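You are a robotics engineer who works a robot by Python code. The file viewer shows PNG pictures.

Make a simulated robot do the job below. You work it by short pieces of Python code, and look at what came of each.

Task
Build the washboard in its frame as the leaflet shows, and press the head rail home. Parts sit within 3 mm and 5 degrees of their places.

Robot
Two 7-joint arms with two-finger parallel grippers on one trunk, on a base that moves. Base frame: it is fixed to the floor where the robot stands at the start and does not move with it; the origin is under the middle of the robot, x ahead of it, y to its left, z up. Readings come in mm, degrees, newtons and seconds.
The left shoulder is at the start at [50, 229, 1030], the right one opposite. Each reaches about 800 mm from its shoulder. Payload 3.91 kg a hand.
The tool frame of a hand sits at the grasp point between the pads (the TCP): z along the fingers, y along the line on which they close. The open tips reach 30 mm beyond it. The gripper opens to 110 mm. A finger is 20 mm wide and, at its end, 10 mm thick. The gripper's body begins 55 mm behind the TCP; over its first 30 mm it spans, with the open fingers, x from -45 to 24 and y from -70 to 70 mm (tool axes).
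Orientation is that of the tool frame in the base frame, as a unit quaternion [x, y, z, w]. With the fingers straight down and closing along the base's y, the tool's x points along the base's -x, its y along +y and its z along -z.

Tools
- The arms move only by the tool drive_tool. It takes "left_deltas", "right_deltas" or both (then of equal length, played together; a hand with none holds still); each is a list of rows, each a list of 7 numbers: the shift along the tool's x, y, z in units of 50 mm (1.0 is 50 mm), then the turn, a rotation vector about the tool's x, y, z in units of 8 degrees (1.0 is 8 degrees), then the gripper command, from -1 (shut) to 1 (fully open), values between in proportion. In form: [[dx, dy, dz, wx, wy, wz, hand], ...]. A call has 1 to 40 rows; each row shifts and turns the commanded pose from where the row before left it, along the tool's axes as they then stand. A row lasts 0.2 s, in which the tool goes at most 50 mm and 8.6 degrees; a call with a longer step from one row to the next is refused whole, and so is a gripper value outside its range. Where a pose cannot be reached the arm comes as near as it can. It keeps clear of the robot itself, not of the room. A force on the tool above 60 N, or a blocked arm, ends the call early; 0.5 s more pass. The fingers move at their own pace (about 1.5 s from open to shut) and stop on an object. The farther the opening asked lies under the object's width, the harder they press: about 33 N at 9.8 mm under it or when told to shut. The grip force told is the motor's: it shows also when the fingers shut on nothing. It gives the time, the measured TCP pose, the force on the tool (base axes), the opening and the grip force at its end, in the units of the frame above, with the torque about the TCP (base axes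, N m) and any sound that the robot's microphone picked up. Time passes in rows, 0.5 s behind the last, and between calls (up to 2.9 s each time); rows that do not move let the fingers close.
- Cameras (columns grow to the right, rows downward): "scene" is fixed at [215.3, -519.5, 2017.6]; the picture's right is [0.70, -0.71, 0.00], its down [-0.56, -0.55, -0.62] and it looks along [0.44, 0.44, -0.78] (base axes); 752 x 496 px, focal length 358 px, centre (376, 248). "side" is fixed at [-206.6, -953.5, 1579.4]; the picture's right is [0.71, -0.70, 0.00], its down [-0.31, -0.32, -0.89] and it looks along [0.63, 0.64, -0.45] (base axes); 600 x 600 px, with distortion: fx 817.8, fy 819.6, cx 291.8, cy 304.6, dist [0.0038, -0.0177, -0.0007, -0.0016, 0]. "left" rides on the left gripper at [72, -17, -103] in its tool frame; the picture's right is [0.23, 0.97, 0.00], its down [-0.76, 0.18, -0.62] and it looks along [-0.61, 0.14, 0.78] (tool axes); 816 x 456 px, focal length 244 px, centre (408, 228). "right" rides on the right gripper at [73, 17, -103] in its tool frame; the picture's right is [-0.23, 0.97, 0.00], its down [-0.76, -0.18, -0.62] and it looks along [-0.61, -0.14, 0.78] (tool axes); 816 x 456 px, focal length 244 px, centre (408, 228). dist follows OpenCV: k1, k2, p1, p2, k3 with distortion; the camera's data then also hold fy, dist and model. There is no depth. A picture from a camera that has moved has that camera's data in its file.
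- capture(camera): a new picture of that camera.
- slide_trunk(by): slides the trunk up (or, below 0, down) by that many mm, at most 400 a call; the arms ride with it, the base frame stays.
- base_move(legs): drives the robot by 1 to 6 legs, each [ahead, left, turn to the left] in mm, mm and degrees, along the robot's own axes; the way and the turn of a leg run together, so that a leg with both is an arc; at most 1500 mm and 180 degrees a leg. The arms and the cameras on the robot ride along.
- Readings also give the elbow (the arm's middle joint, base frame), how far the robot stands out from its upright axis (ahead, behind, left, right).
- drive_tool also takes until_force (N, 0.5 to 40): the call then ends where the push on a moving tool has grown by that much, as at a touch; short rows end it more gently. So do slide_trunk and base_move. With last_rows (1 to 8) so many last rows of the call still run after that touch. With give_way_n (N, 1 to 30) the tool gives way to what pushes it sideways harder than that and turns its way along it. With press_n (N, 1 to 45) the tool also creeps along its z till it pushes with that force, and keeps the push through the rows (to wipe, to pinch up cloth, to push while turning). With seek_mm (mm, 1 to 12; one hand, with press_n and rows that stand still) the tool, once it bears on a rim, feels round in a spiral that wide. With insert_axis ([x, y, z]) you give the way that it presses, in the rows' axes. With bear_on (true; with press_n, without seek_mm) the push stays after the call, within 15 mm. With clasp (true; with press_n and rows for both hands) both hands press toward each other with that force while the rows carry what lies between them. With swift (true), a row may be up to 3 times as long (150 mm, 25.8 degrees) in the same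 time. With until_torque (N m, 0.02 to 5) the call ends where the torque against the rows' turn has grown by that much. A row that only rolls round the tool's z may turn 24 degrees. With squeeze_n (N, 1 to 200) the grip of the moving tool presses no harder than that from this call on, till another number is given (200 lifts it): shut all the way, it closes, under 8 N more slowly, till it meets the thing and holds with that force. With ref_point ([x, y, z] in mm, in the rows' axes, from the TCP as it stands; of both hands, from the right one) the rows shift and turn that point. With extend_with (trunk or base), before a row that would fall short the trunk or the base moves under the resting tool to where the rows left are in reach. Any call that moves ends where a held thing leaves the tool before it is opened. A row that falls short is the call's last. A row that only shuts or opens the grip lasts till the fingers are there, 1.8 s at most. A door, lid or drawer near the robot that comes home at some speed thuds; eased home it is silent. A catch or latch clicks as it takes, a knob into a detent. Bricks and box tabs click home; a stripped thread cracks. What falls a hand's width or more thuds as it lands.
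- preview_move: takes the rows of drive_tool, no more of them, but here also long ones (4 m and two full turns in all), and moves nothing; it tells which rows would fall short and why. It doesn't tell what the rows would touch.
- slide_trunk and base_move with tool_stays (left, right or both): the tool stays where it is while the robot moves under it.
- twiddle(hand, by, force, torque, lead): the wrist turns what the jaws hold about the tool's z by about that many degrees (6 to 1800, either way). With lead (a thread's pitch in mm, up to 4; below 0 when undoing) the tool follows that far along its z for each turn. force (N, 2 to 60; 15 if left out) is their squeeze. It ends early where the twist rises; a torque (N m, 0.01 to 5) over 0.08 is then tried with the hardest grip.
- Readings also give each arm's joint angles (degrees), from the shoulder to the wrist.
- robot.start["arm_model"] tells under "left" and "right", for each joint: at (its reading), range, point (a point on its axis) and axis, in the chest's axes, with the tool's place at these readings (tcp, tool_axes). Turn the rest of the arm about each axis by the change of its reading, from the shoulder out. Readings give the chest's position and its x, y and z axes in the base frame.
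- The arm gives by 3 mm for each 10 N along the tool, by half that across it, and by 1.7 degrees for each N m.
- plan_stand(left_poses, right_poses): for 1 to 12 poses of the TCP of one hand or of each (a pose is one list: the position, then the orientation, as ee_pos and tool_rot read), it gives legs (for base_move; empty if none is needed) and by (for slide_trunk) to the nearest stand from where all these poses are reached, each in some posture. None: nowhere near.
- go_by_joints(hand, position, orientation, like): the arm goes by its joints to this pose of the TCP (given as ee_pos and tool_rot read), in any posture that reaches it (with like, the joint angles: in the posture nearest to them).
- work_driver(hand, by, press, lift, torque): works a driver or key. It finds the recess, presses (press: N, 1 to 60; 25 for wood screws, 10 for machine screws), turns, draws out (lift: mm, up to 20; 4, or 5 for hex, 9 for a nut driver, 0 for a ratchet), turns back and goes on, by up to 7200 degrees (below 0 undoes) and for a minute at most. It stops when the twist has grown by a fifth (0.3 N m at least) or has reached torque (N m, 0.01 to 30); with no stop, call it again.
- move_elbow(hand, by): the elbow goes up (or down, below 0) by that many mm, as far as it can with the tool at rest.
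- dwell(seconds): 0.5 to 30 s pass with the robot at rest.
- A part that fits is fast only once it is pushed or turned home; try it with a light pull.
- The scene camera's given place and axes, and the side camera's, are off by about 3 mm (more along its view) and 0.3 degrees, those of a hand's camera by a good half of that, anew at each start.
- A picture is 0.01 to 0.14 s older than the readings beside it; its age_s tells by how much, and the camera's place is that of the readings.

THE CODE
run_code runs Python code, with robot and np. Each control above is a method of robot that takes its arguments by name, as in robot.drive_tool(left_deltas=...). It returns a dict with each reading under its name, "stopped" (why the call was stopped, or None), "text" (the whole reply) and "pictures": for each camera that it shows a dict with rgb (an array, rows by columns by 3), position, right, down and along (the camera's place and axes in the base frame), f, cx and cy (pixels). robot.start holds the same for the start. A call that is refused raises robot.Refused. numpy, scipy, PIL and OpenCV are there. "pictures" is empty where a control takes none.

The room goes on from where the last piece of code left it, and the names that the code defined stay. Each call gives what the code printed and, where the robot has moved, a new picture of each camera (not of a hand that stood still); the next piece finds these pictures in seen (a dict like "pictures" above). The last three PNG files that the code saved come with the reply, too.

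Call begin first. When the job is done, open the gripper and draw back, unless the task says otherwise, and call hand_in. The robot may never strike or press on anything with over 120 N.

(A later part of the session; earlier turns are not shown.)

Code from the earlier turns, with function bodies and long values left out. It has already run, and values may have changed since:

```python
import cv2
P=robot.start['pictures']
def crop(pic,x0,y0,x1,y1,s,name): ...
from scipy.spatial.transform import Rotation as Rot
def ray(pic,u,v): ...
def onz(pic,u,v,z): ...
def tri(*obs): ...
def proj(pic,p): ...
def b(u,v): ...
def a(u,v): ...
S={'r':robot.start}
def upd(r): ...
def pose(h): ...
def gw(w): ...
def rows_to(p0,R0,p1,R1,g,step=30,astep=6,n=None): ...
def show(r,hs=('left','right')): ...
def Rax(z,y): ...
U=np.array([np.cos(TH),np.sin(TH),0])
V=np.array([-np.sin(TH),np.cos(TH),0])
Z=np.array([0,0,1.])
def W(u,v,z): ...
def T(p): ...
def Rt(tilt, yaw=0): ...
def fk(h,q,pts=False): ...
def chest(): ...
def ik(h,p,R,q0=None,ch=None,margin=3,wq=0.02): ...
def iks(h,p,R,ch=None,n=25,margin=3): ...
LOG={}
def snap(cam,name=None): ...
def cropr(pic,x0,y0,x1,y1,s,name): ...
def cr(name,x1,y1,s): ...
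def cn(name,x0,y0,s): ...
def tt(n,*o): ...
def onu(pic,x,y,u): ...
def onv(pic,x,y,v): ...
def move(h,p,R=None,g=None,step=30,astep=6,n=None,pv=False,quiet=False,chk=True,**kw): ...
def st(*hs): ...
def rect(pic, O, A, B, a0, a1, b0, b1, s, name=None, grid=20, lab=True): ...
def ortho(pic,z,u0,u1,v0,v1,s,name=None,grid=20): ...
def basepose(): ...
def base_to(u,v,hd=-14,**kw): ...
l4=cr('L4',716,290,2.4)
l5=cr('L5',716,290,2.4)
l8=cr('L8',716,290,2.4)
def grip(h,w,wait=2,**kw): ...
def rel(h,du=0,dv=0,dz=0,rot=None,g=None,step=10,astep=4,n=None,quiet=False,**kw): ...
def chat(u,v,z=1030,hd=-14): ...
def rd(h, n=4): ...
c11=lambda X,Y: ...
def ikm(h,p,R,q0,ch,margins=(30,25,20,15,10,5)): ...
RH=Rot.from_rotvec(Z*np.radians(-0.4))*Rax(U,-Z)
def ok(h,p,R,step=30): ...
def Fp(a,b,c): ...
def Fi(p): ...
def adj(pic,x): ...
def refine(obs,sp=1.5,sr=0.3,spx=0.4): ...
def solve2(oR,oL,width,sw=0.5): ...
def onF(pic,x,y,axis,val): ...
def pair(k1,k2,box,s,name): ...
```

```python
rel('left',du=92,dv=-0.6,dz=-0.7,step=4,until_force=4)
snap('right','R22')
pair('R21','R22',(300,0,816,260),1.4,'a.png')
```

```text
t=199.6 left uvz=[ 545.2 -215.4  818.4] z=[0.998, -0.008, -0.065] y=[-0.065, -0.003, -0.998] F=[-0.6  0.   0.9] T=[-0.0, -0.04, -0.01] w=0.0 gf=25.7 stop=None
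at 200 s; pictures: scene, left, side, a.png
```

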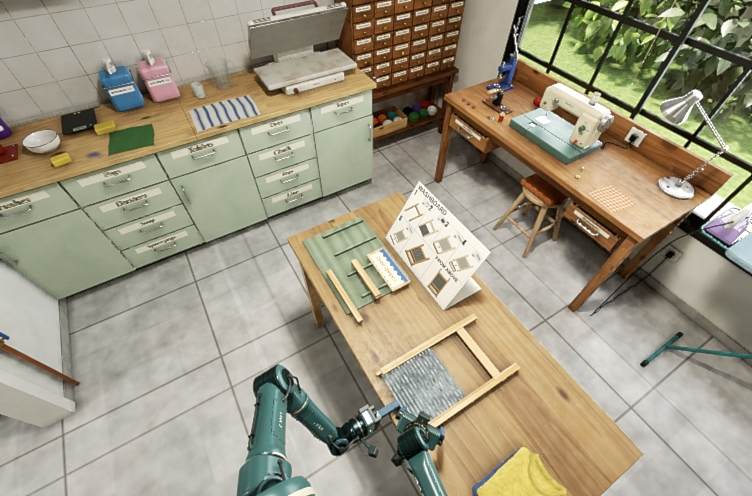

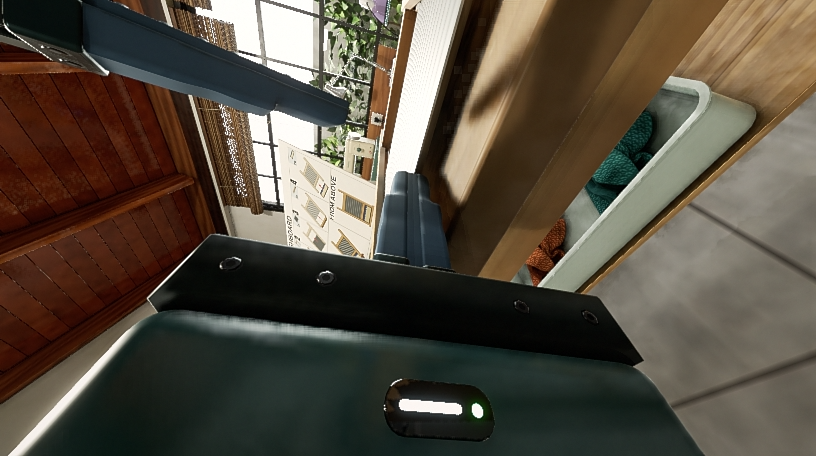

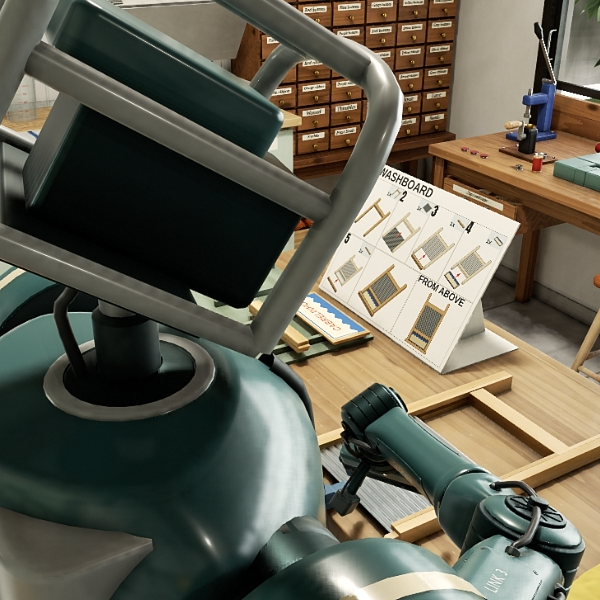

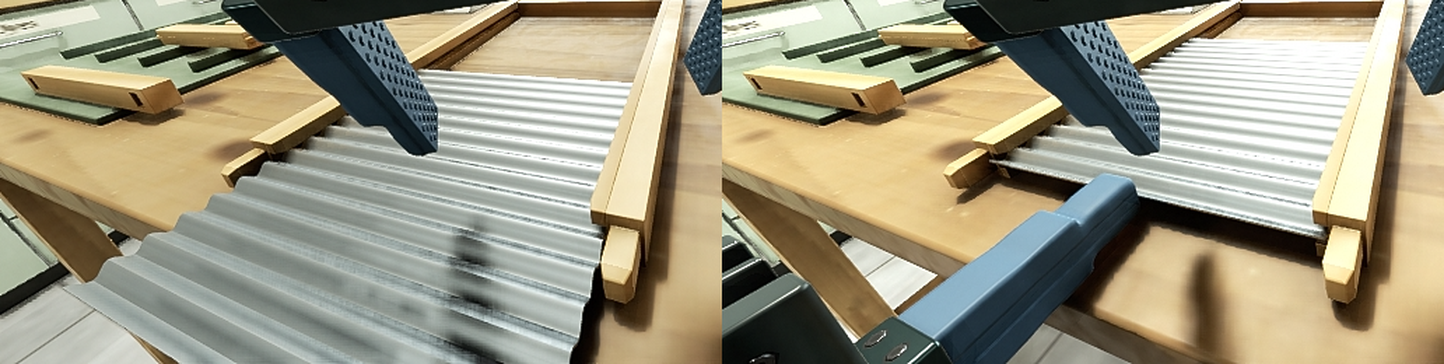

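```python
rel('left',du=-50,step=10)
move('right',W(570,-480,1050),Rt(15,10))
move('right',W(520,-720,1180),Rt(0,-20))
move('left',W(520,-200,930),step=20)
q,e,ea=ik('left',W(540,-220,1080),Rt(0,90),[100,40,-100,95,-70,95,-40]);print(q,e,ea)
r=upd(robot.go_by_joints(hand='left',position=W(540,-220,1080).tolist(),orientation=Rt(0,90).as_quat().tolist(),like=q.tolist()))
st();print(r['left_joint angles'],T(r['left_elbow']))
```

```text
t=201.2 left uvz=[ 497.6 -215.5  819.1] z=[0.998, -0.009, -0.068] y=[-0.068, -0.002, -0.998] F=[ 0.2 -0.4  0.2] T=[-0.02, 0.01, 0.03] w=0.0 gf=26.1 stop=None
t=203.7 right uvz=[ 570.  -479.8 1050.1] z=[0.254, 0.046, -0.966] y=[-0.173, 0.985, 0.001] F=[ 0.3  0.3 -0.4] T=[0.01, -0.02, -0.02] w=110.2 gf=0.1 stop=None
t=206.2 right uvz=[ 518.5 -721.1 1179.5] z=[0.0, 0.0, -1.0] y=[0.339, 0.941, 0.0] F=[ 0.1  0.  -1.1] T=[-0.06, 0.02, -0.01] w=110.2 gf=0.0 stop=None
t=208.6 left uvz=[ 518.9 -201.4  930.2] z=[0.998, -0.009, -0.068] y=[-0.068, -0.002, -0.998] F=[-0.2 -0.3  0.2] T=[-0.02, -0.04, 0.04] w=0.0 gf=26.3 stop=None
[105.3  70.8 -98.6 111.6 -83.2  93.6 -49.7] 0.003655725704760551 0.000935583132579906
t=212.6 left uvz=[ 539.9 -219.5 1080.2] z=[-0.001, -0.002, -1.0] y=[-1.0, -0.003, 0.001] F=[ 0.2 -0.8 -0.2] T=[-0.03, 0.01, -0.01] w=0.0 gf=25.4 stop=None
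t=212.6 right uvz=[ 518.7 -720.6 1179.7] z=[-0.0, -0.002, -1.0] y=[0.339, 0.941, -0.002] F=[ 0.2 -0.6  0.4] T=[0.02, 0.0, 0.0] w=110.2 gf=0.1 stop=None
[101.4, 71.0, -94.6, 111.7, -84.2, 94.5, -49.7] [ 299.5  -36.2 1245.7]
at 213 s; pictures: scene, right, left, side
```

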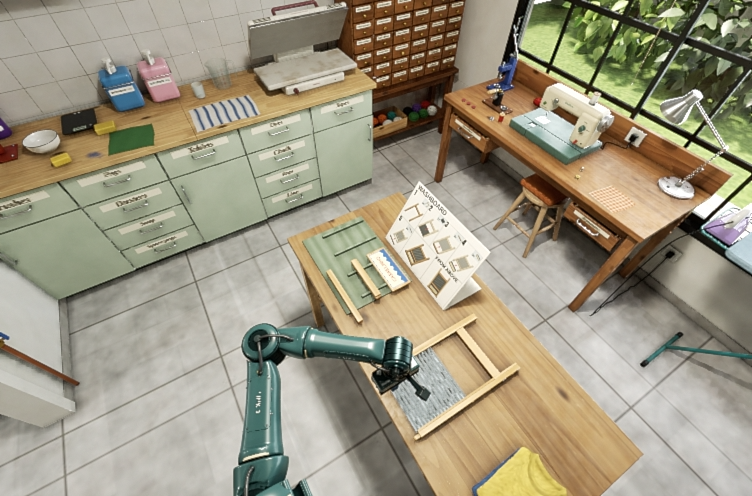

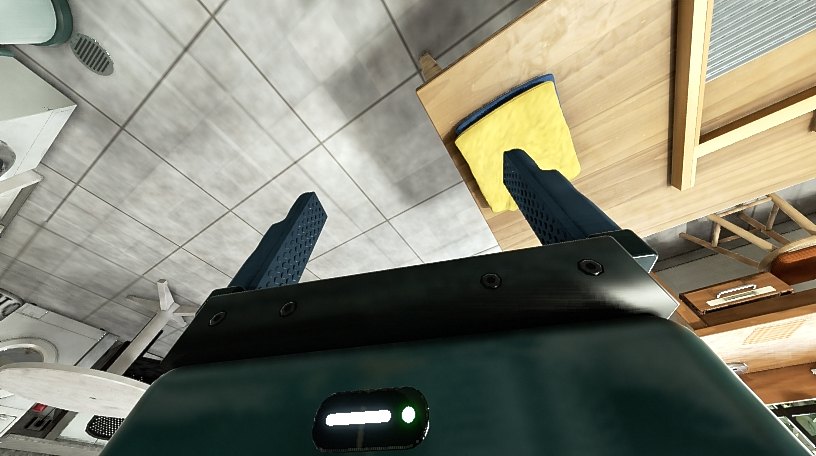

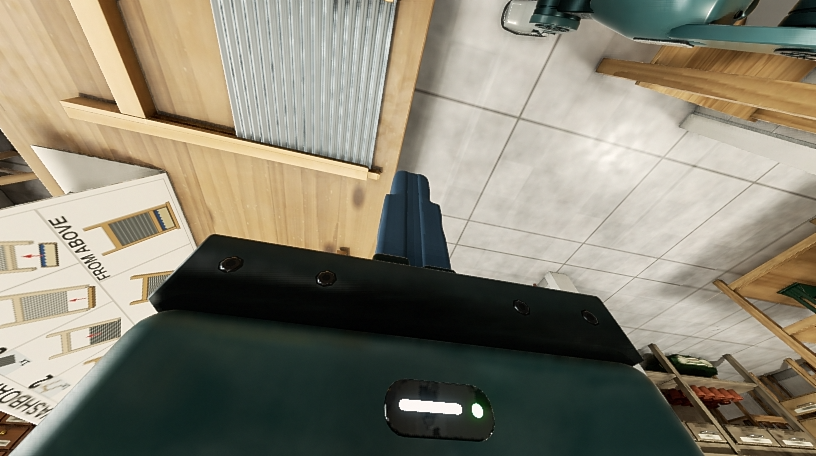

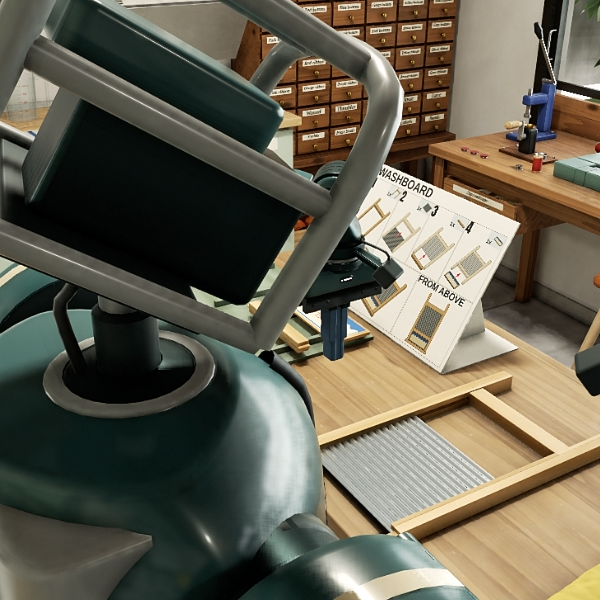

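```python
base_to(215,-170)
r=upd(robot.slide_trunk(by=-140));st();print(r['chest position'],r['stands out'])
```

```text
base (array([ 215.4, -172.5]), -13.6) None [463.0, 295.0, 579.0, 495.0]
t=218.9 left uvz=[618.6 168.8 940.6] z=[-0.002, -0.003, -1.0] y=[-1.0, -0.003, 0.002] F=[ 0.   0.3 -0.3] T=[0.03, 0.03, -0.02] w=0.0 gf=25.8 stop=None
t=218.9 right uvz=[ 599.4 -329.6 1040. ] z=[-0.002, -0.002, -1.0] y=[0.339, 0.941, -0.002] F=[0.4 0.1 0.5] T=[-0.0, 0.01, -0.03] w=110.2 gf=0.1 stop=None
[167.1, -215.5, 1082.7] [463.0, 295.0, 579.0, 495.0]
at 219 s; pictures: scene, right, left, side
```

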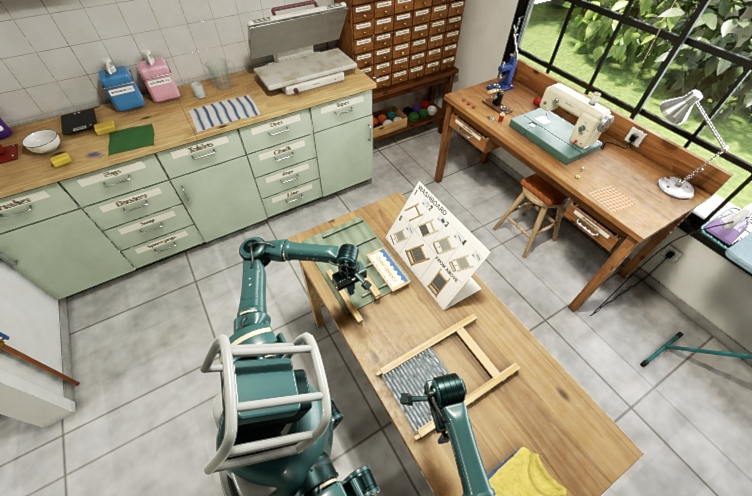

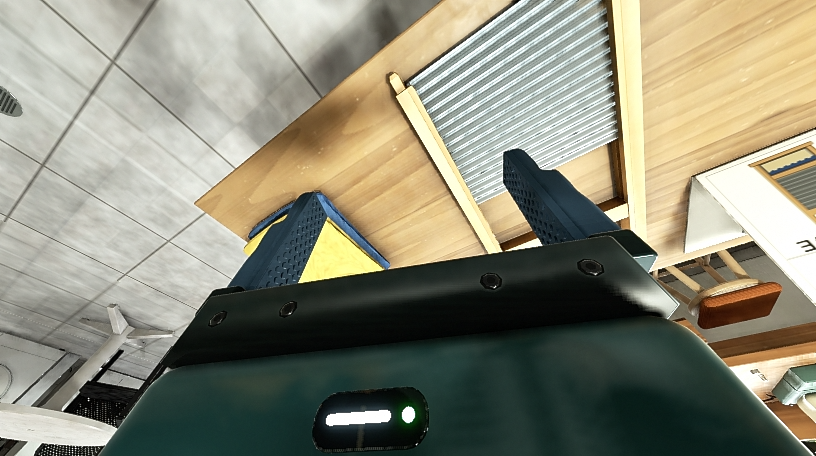

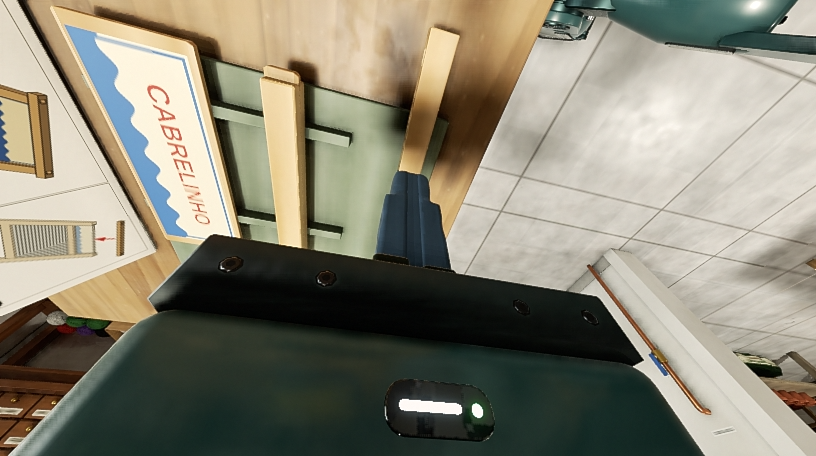

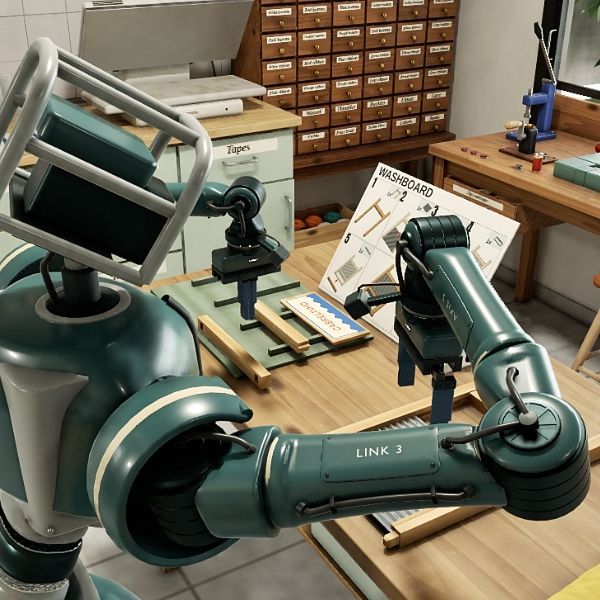

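```python
LOG['L28']=seen['left']
R0_=Rt(0,-0.4)
move('right',W(558,-214,900),R0_)
snap('right','R23')
move('right',W(558,-214,834.5),R0_,step=8,until_force=4)
if not S['r']['stopped']:
    move('right',W(660,-214.6,834.5),R0_,step=4,until_force=4)
snap('right','R24')
```

```text
t=220.7 right uvz=[ 557.2 -214.7  900.1] z=[0.006, 0.001, -1.0] y=[0.01, 1.0, 0.001] F=[0.9 0.4 0. ] T=[-0.03, -0.01, 0.0] w=110.2 gf=0.1 stop=None
t=223.6 right uvz=[ 557.3 -214.6  834.1] z=[-0.004, -0.0, -1.0] y=[0.0, 1.0, -0.0] F=[-0.2 -0.4  0.2] T=[-0.02, 0.0, -0.02] w=110.2 gf=0.1 stop=None
t=229.2 right uvz=[ 663.  -215.1  833.5] z=[-0.004, -0.002, -1.0] y=[0.012, 1.0, -0.002] F=[-0.8  0.   0.7] T=[-0.03, 0.03, 0.0] w=110.2 gf=0.1 stop=None
at 229 s; pictures: scene, right, side
```

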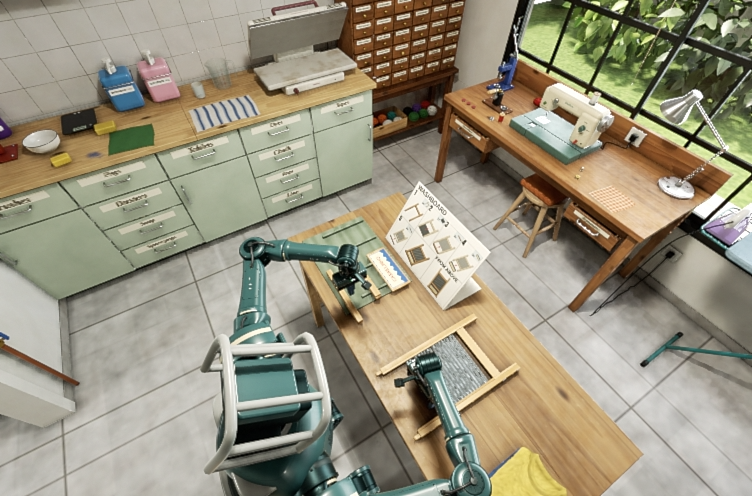

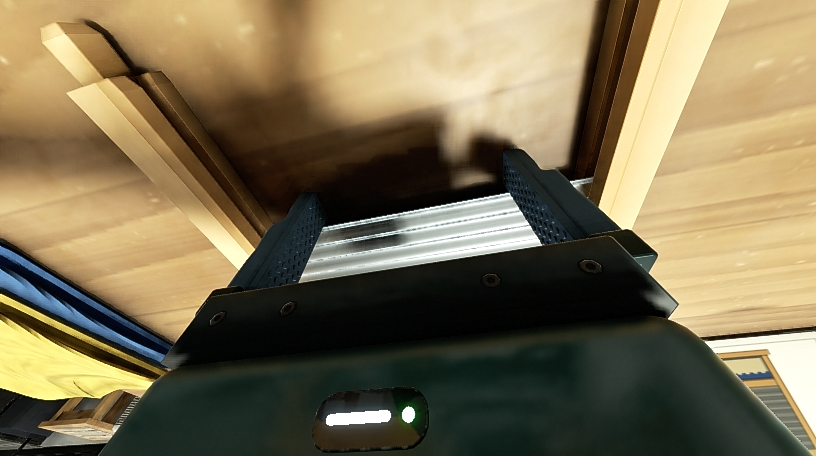

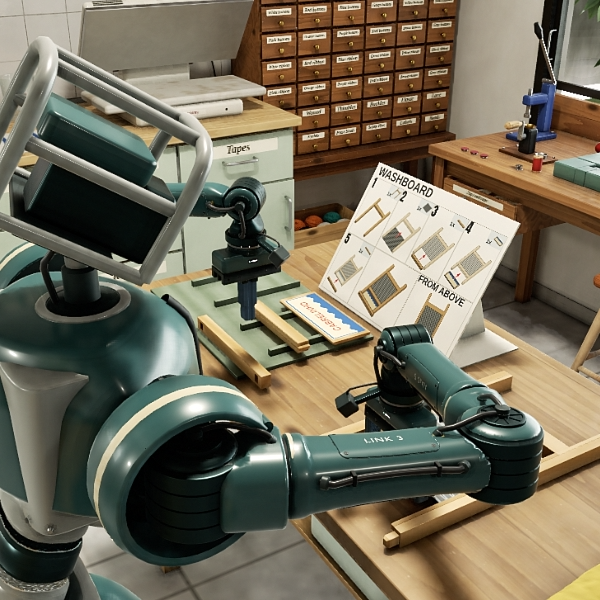

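```python
def shift(p1,p2,box):
    x0,y0,x1,y1=box
    a_=cv2.cvtColor(p1['rgb'],cv2.COLOR_RGB2GRAY).astype('f4');b_=cv2.cvtColor(p2['rgb'],cv2.COLOR_RGB2GRAY).astype('f4')
    t=a_[y0:y1,x0:x1];m=12
    t=cv2.resize(t,None,fx=8,fy=8,interpolation=cv2.INTER_CUBIC);s=cv2.resize(b_[y0-m:y1+m,x0-m:x1+m],None,fx=8,fy=8,interpolation=cv2.INTER_CUBIC)
    r=cv2.matchTemplate(s,t,cv2.TM_CCOEFF_NORMED);_,mx,_,l=cv2.minMaxLoc(r)
    return l[0]/8-m,l[1]/8-m,round(mx,2)
TB=(380,520,412,553)
print(shift(P['side'],snap('side'),TB))
for i in range(8):
    rel('right',du=2,step=1,quiet=True)
    r=upd(robot.dwell(seconds=0.8));s_=shift(P['side'],snap('side'),TB)
    print(T(pose('right')[0]),T(r['right_force']),s_)
    if abs(s_[0])>0.3 or T(r['right_force'])[0]<-3:break
```

```text
(0.0, 0.25, 0.89)
[ 664.  -214.6  833.5] [-1.1 -0.5 -0.4] (0.0, 0.25, 0.9)
[ 665.2 -214.   832.7] [-1.3  0.4  0.1] (0.0, 0.125, 0.93)
[ 667.9 -214.8  834.7] [-0.2 -0.7 -1.4] (0.0, 0.125, 0.94)
[ 670.9 -214.7  833. ] [0.3 0.2 0.5] (0.0, 0.125, 0.96)
[ 672.7 -214.9  833.8] [-1.4  0.3 -0.5] (0.0, 0.0, 0.97)
[ 674.7 -213.7  834.3] [-0.8 -0.3  0.4] (0.0, 0.0, 0.97)
[ 676.7 -215.   833. ] [-0.7  0.6  0. ] (0.0, 0.0, 0.98)
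[ 677.7 -213.4  833.8] [-1.4 -0.   1.1] (0.0, 0.0, 0.99)
at 241 s; pictures: scene, right, side
```

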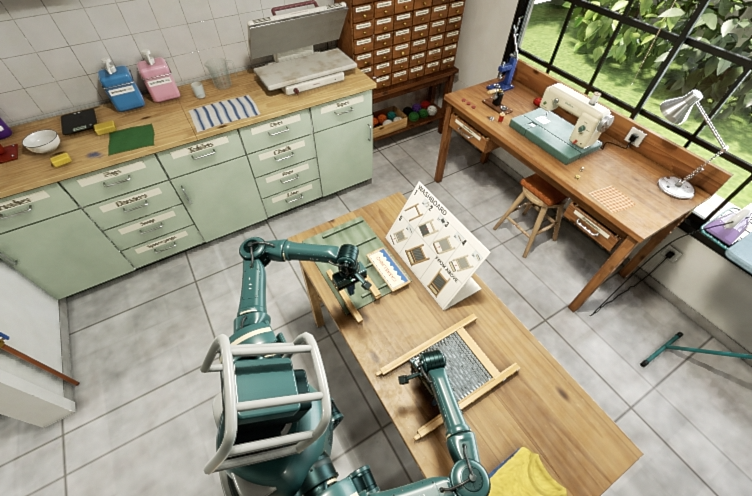

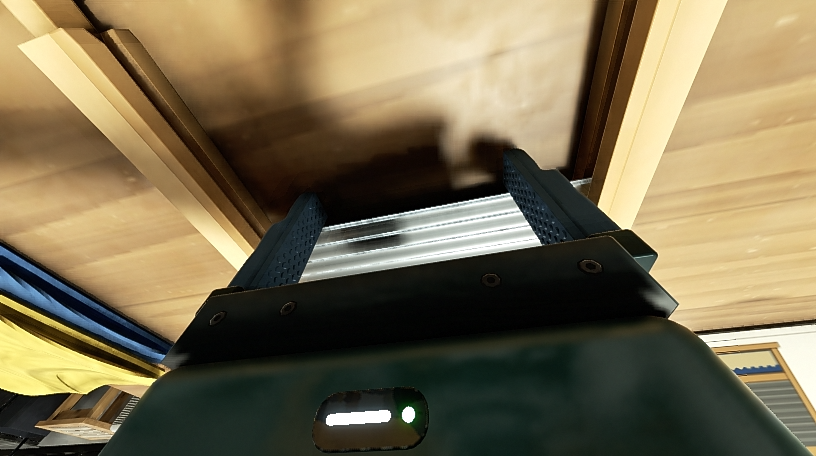

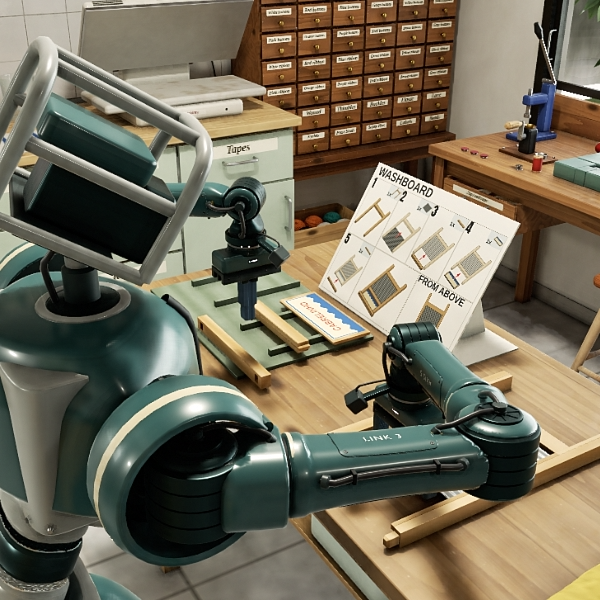

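```python
for i in range(8):
    rel('right',du=1.5,step=1,quiet=True)
    r=upd(robot.dwell(seconds=0.8));s_=shift(P['side'],snap('side'),TB)
    print(T(pose('right')[0]),T(r['right_force']),s_)
    if abs(s_[0])>0.3 or T(r['right_force'])[0]<-3:break
crop(snap('scene'),370,300,530,445,7,'a.png')
```

```text
[ 678.5 -213.   833.4] [-2.1 -1.4  0.3] (0.0, 0.0, 0.99)
[ 680.9 -214.5  834. ] [-2.1 -0.5  0.9] (0.375, -0.625, 0.99)
at 244 s; pictures: scene, side, a.png
```

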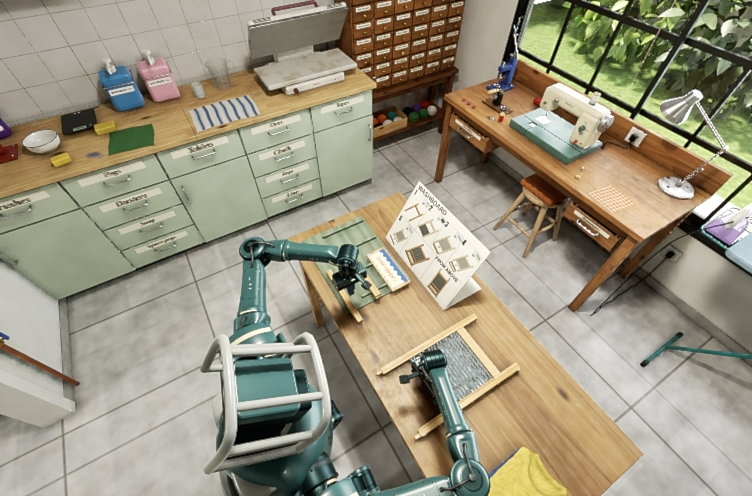

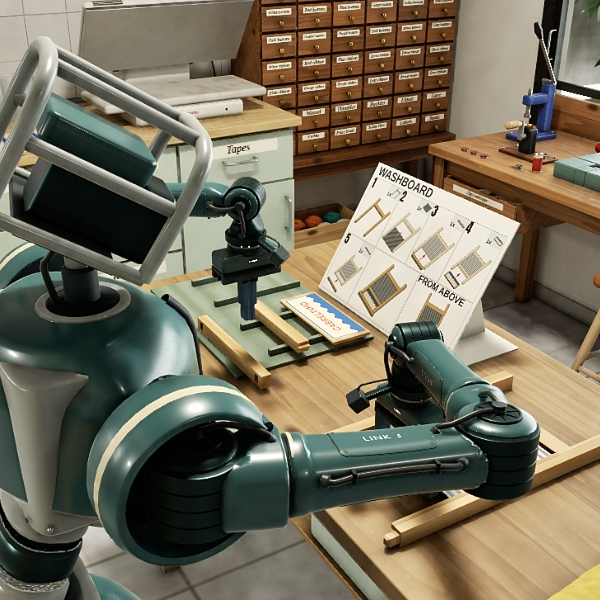

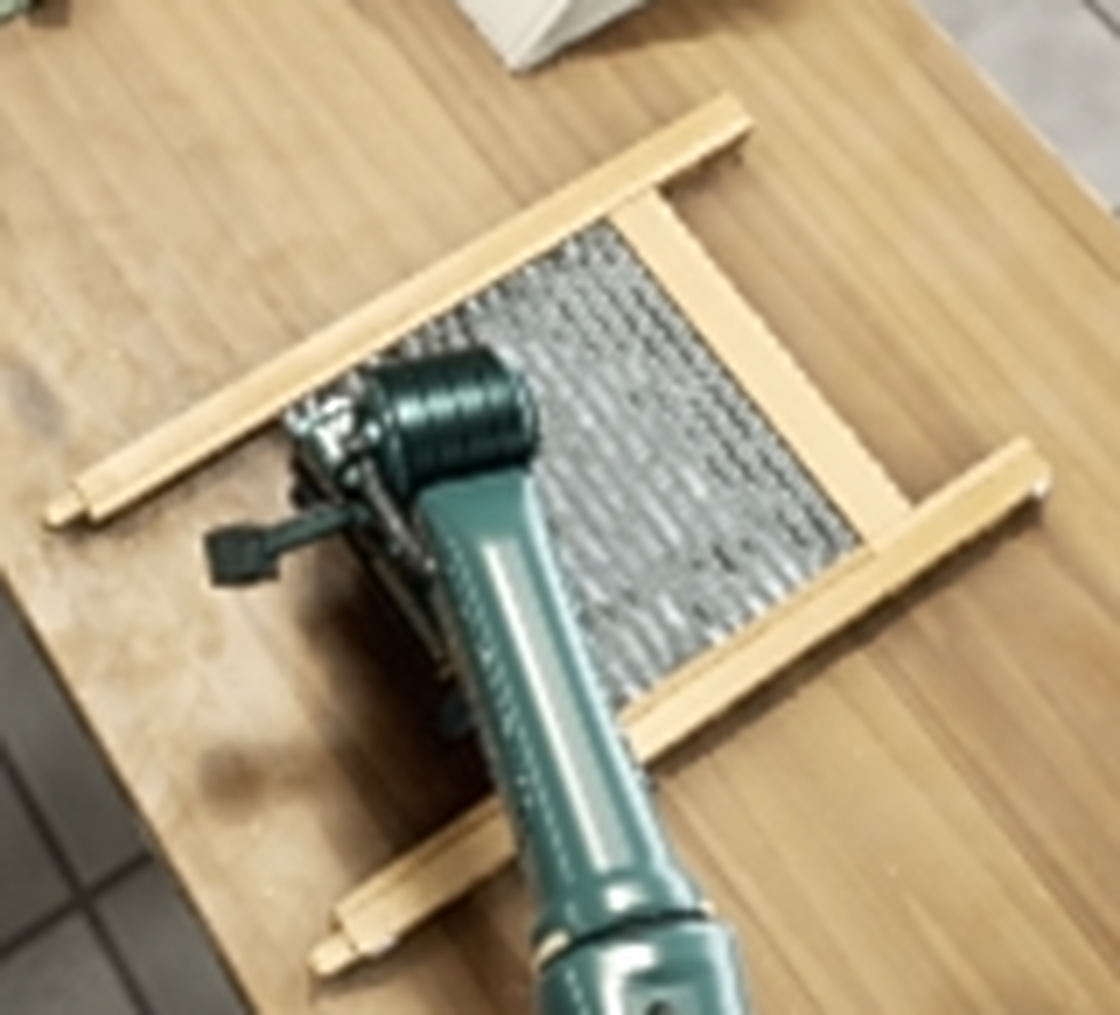

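```python
rel('right',du=-8,step=8,quiet=True)
rel('right',dz=70,step=20,quiet=True)
move('right',W(790,-214,920),Rt(20,0))
snap('right','R25')
ortho(LOG['R25'],815,660,960,-360,-70,4,'a.png',grid=10)
move('right',W(640,-380,980),Rt(10,0))
move('left',W(722,200,900),Rt(0,89.6),g=gw(60))
snap('left','L29')
cropr(LOG['L29'],100,0,716,290,2.4,'b.png')
```

```text
t=247.5 right uvz=[ 788.7 -213.6  917.8] z=[0.344, -0.004, -0.939] y=[0.003, 1.0, -0.003] F=[-0.3  0.4 -0.5] T=[-0.01, -0.08, 0.01] w=110.2 gf=0.1 stop=None
t=249.6 right uvz=[ 640.  -383.2  982.5] z=[0.178, 0.008, -0.984] y=[-0.004, 1.0, 0.008] F=[-0.3  1.1 -1. ] T=[0.03, 0.01, -0.01] w=110.2 gf=0.0 stop=None
t=250.9 left uvz=[720.9 199.3 898.9] z=[-0.0, 0.003, -1.0] y=[-1.0, 0.007, 0.0] F=[-0.1 -0.2  0.8] T=[0.04, -0.0, 0.01] w=59.4 gf=0.1 stop=None
at 251 s; pictures: scene, right, left, side, a.png, b.png
```

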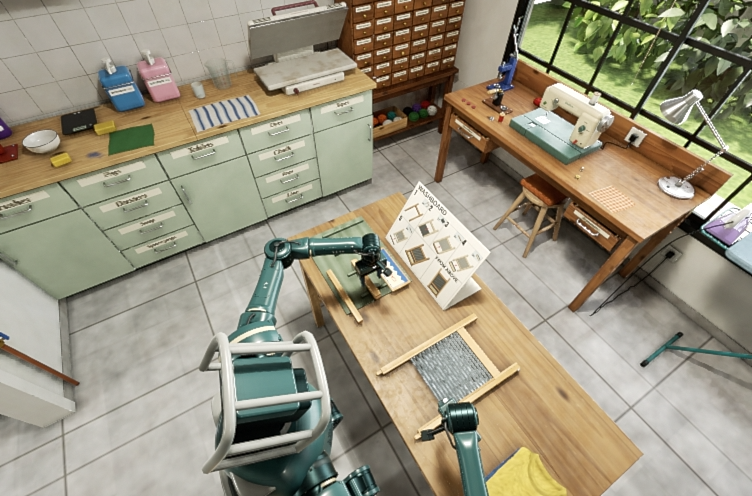

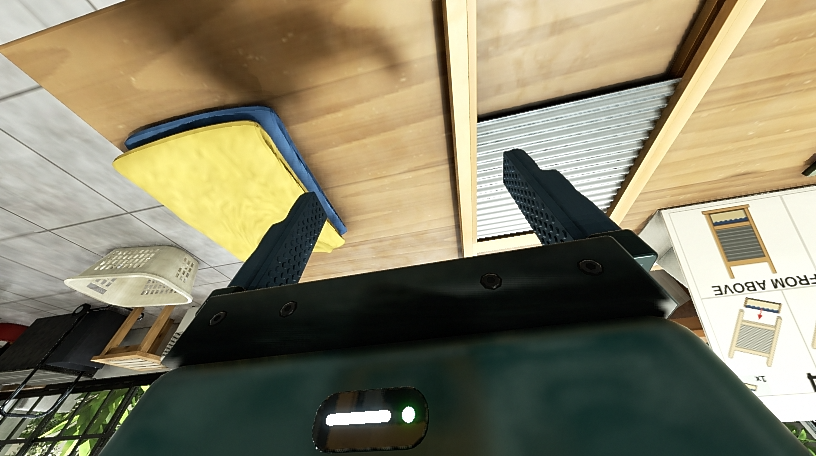

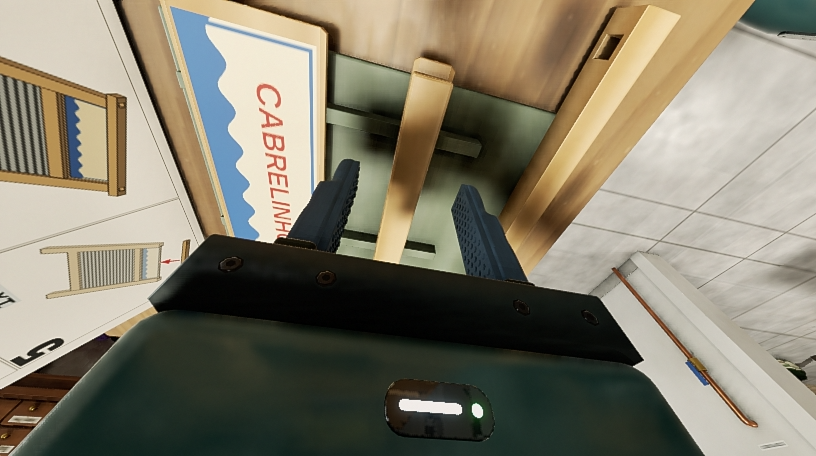

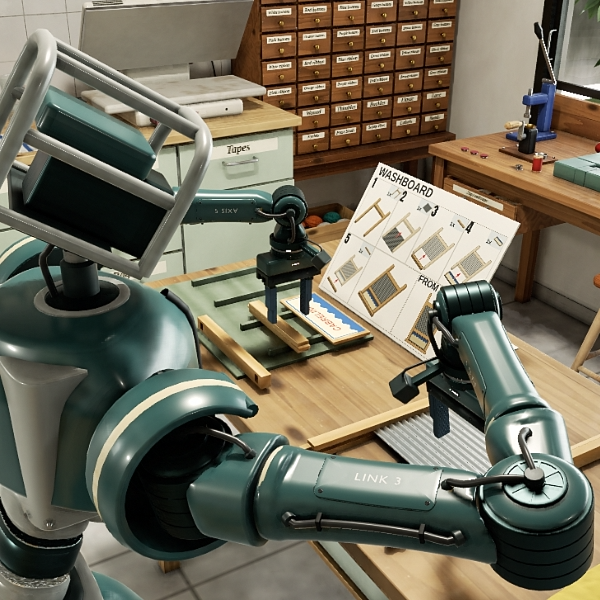

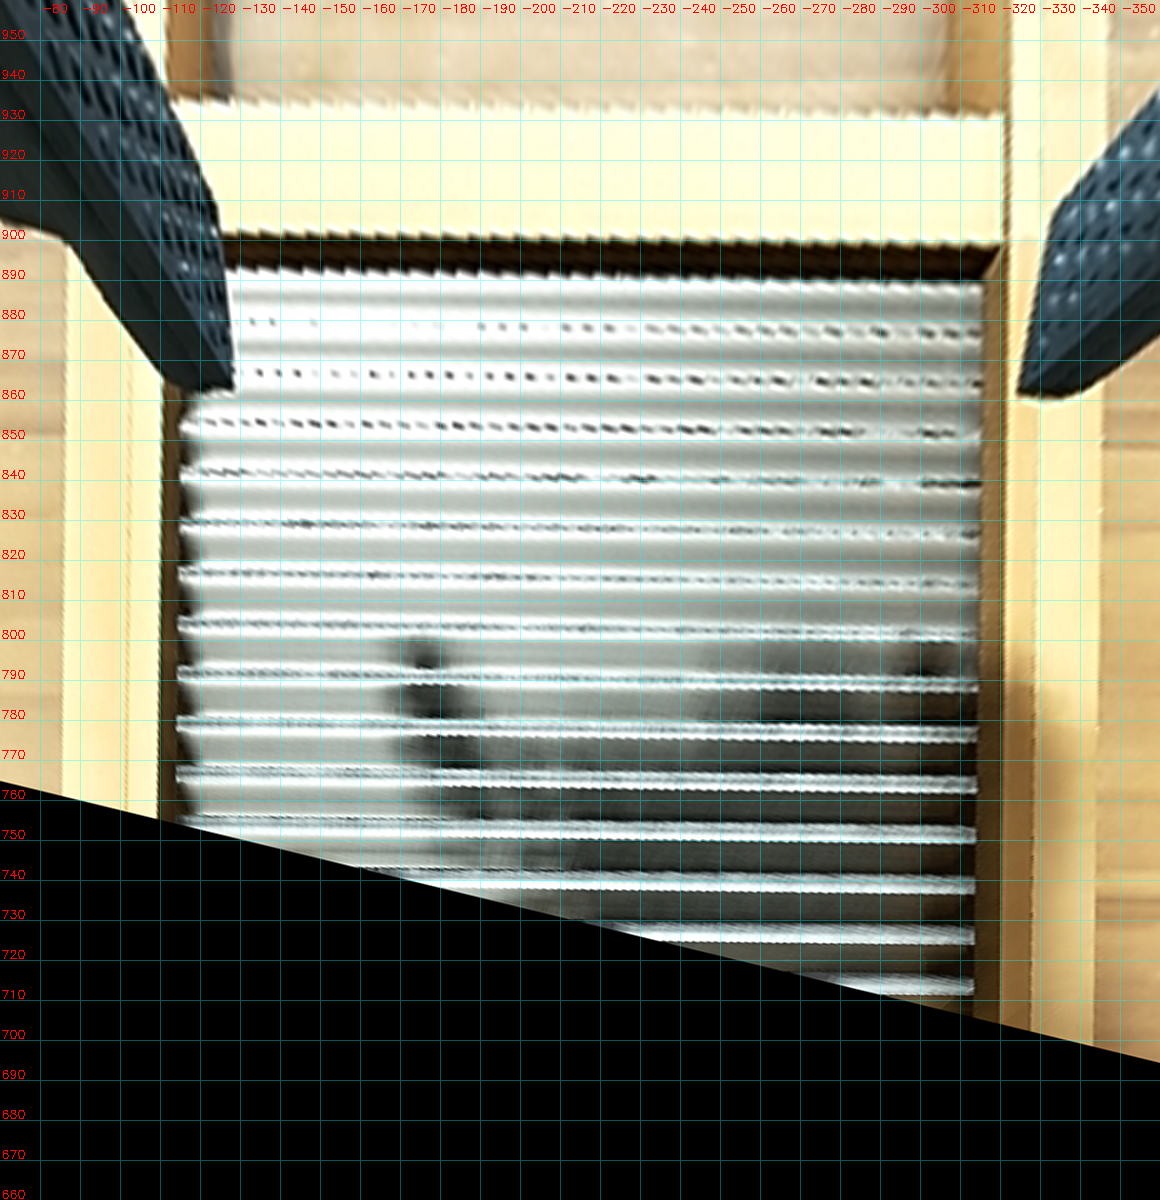

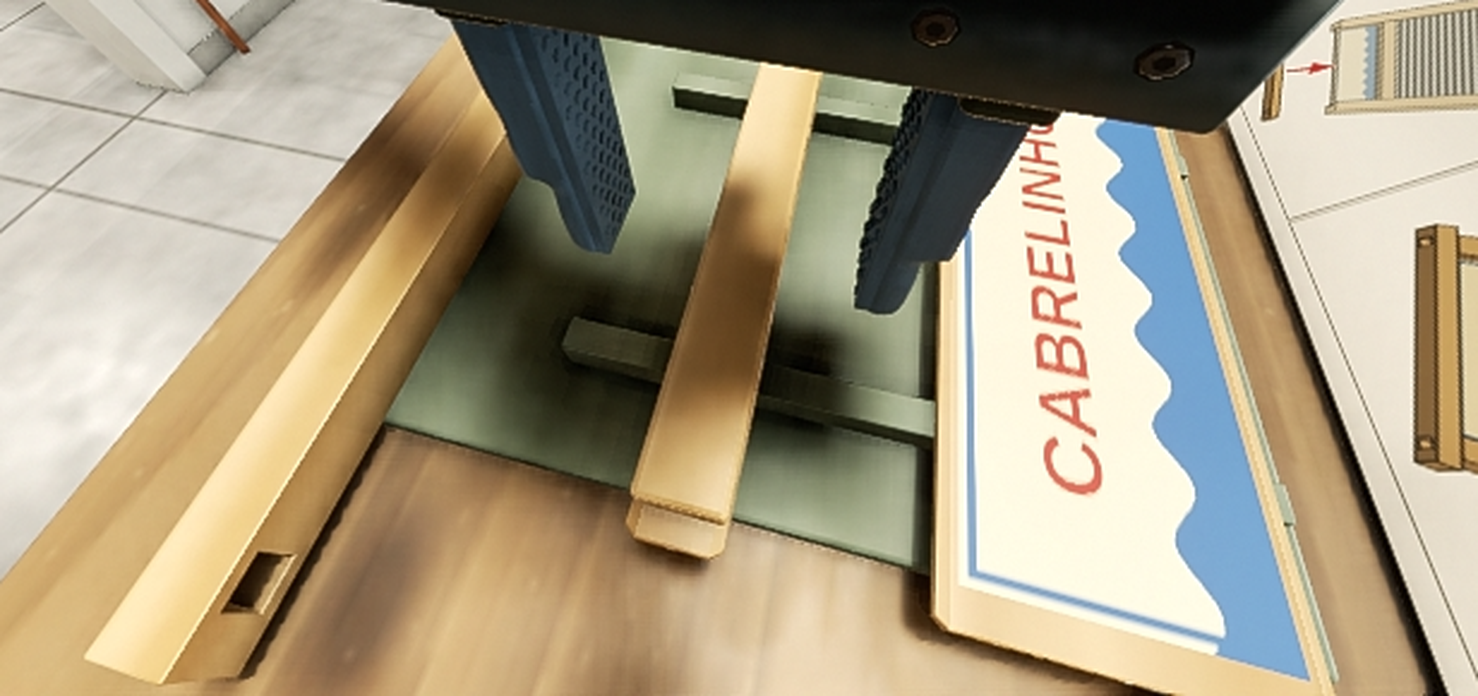

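```python
l29=cr('L29',716,290,2.4)
tt('mid R near',l29(633,490),l8(133,555))
tt('mid R far',l29(728,513),l8(68,668))
tt('mid L near',l8(867,610),l4(1180,430),l5(1203,347))
tt('mid L far',l4(1175,371),l5(1176,313))
ortho(LOG['L29'],843,690,890,120,360,5,'a.png',grid=10)
rect(LOG['L5'],V*339,U,Z,690,750,860,810,16,'b.png',grid=5)
ortho(LOG['L28'],828,690,890,120,360,5,'c.png',grid=10)
```

```text
mid R near [709.2 144.4 844.7] [0.4, 0.4]
mid R far [731.7 144.8 844.9] [0.3, 0.3]
mid L near [710.  337.6 843.7] [0.6, 1.2, 0.7]
mid L far [727.6 338.7 846.1] [0.2, 0.2]
at 251 s; pictures: a.png, b.png, c.png
```

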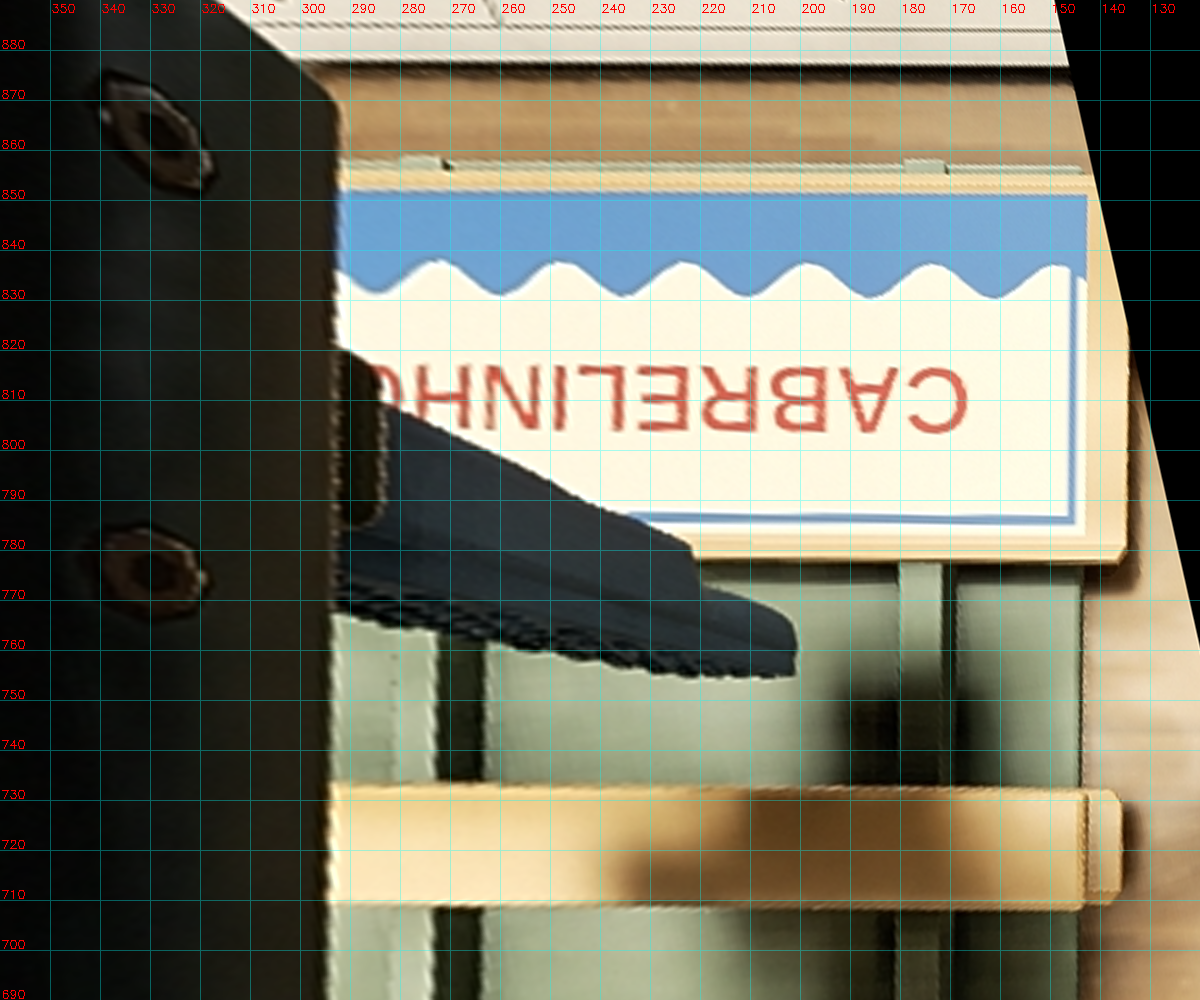

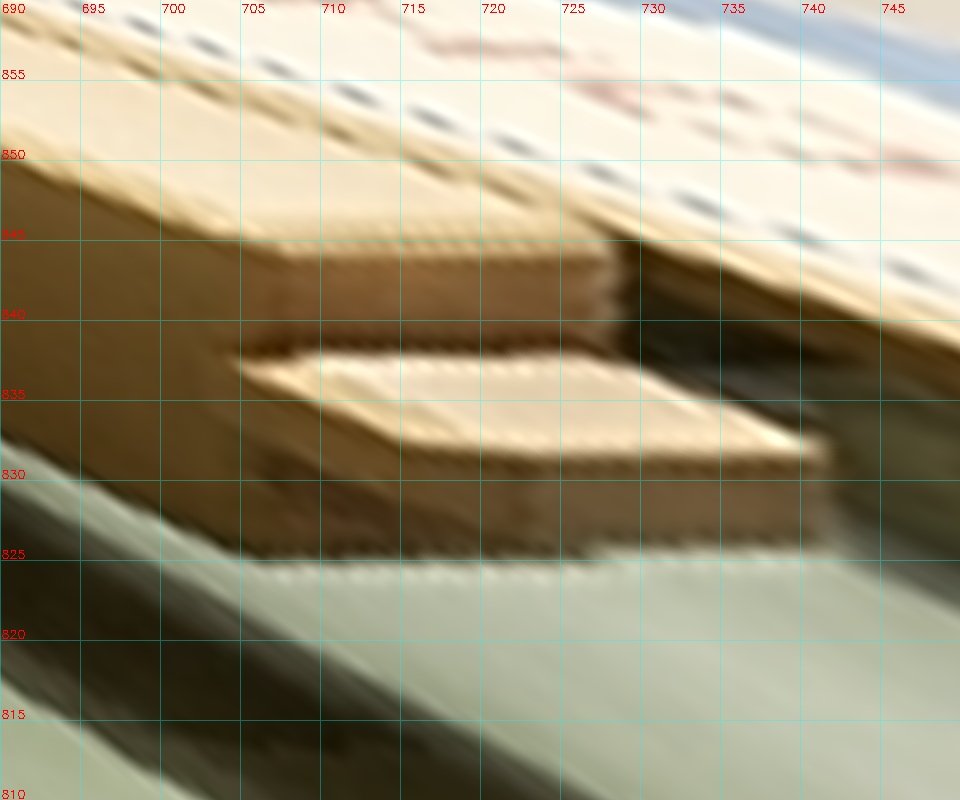

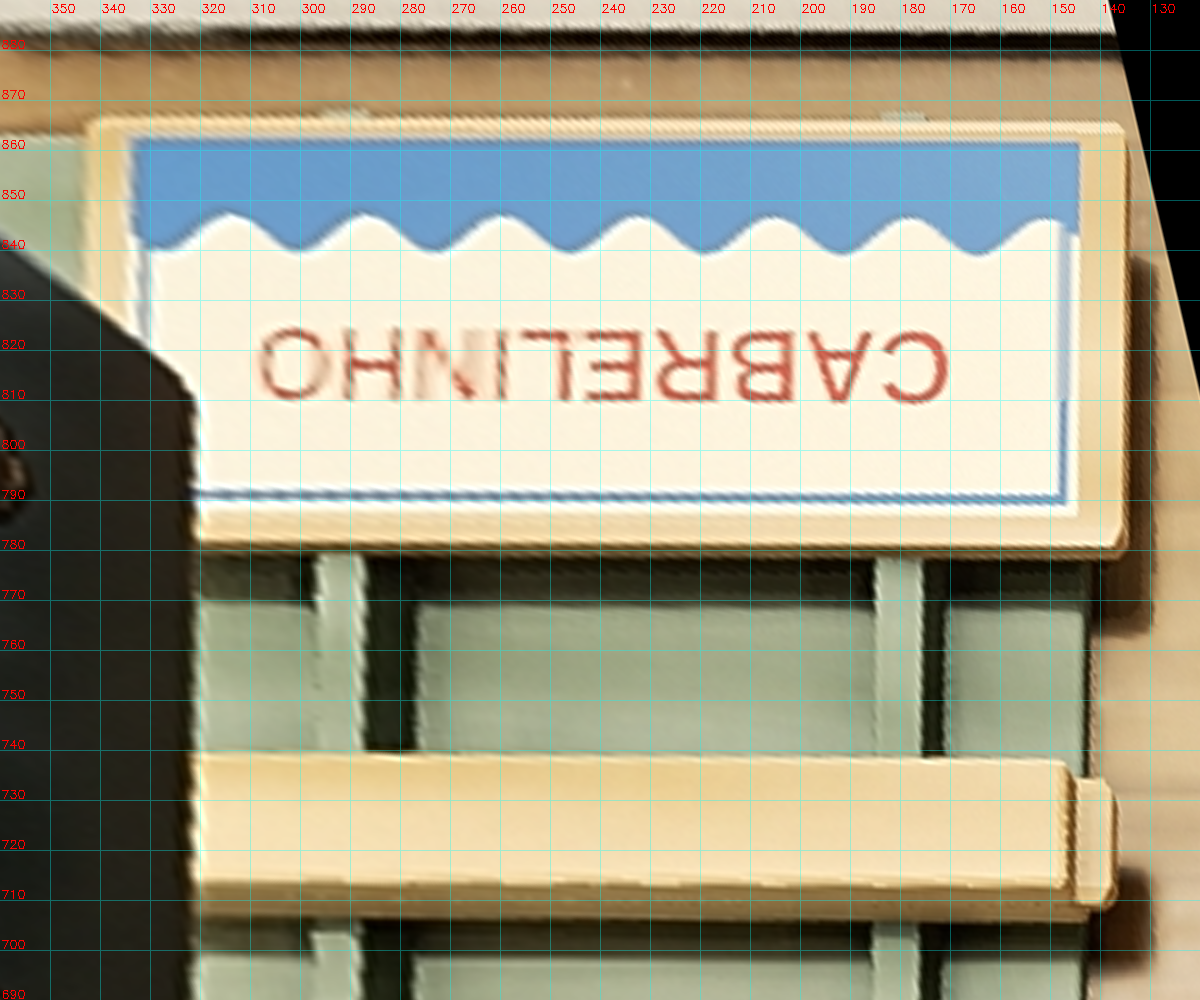

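```python
RG=Rt(0,89.6)
move('left',W(720.5,240.3,885),RG,g=gw(50),step=15)
snap('left','L30')
ortho(LOG['L30'],844,690,760,130,330,6,'a.png',grid=10)
```

```text
t=252.0 left uvz=[721.3 242.5 885.7] z=[0.0, 0.0, -1.0] y=[-1.0, 0.007, 0.0] F=[ 1.5 -0.8  0. ] T=[0.02, -0.03, 0.02] w=50.4 gf=0.1 stop=None
at 252 s; pictures: scene, left, side, a.png
```

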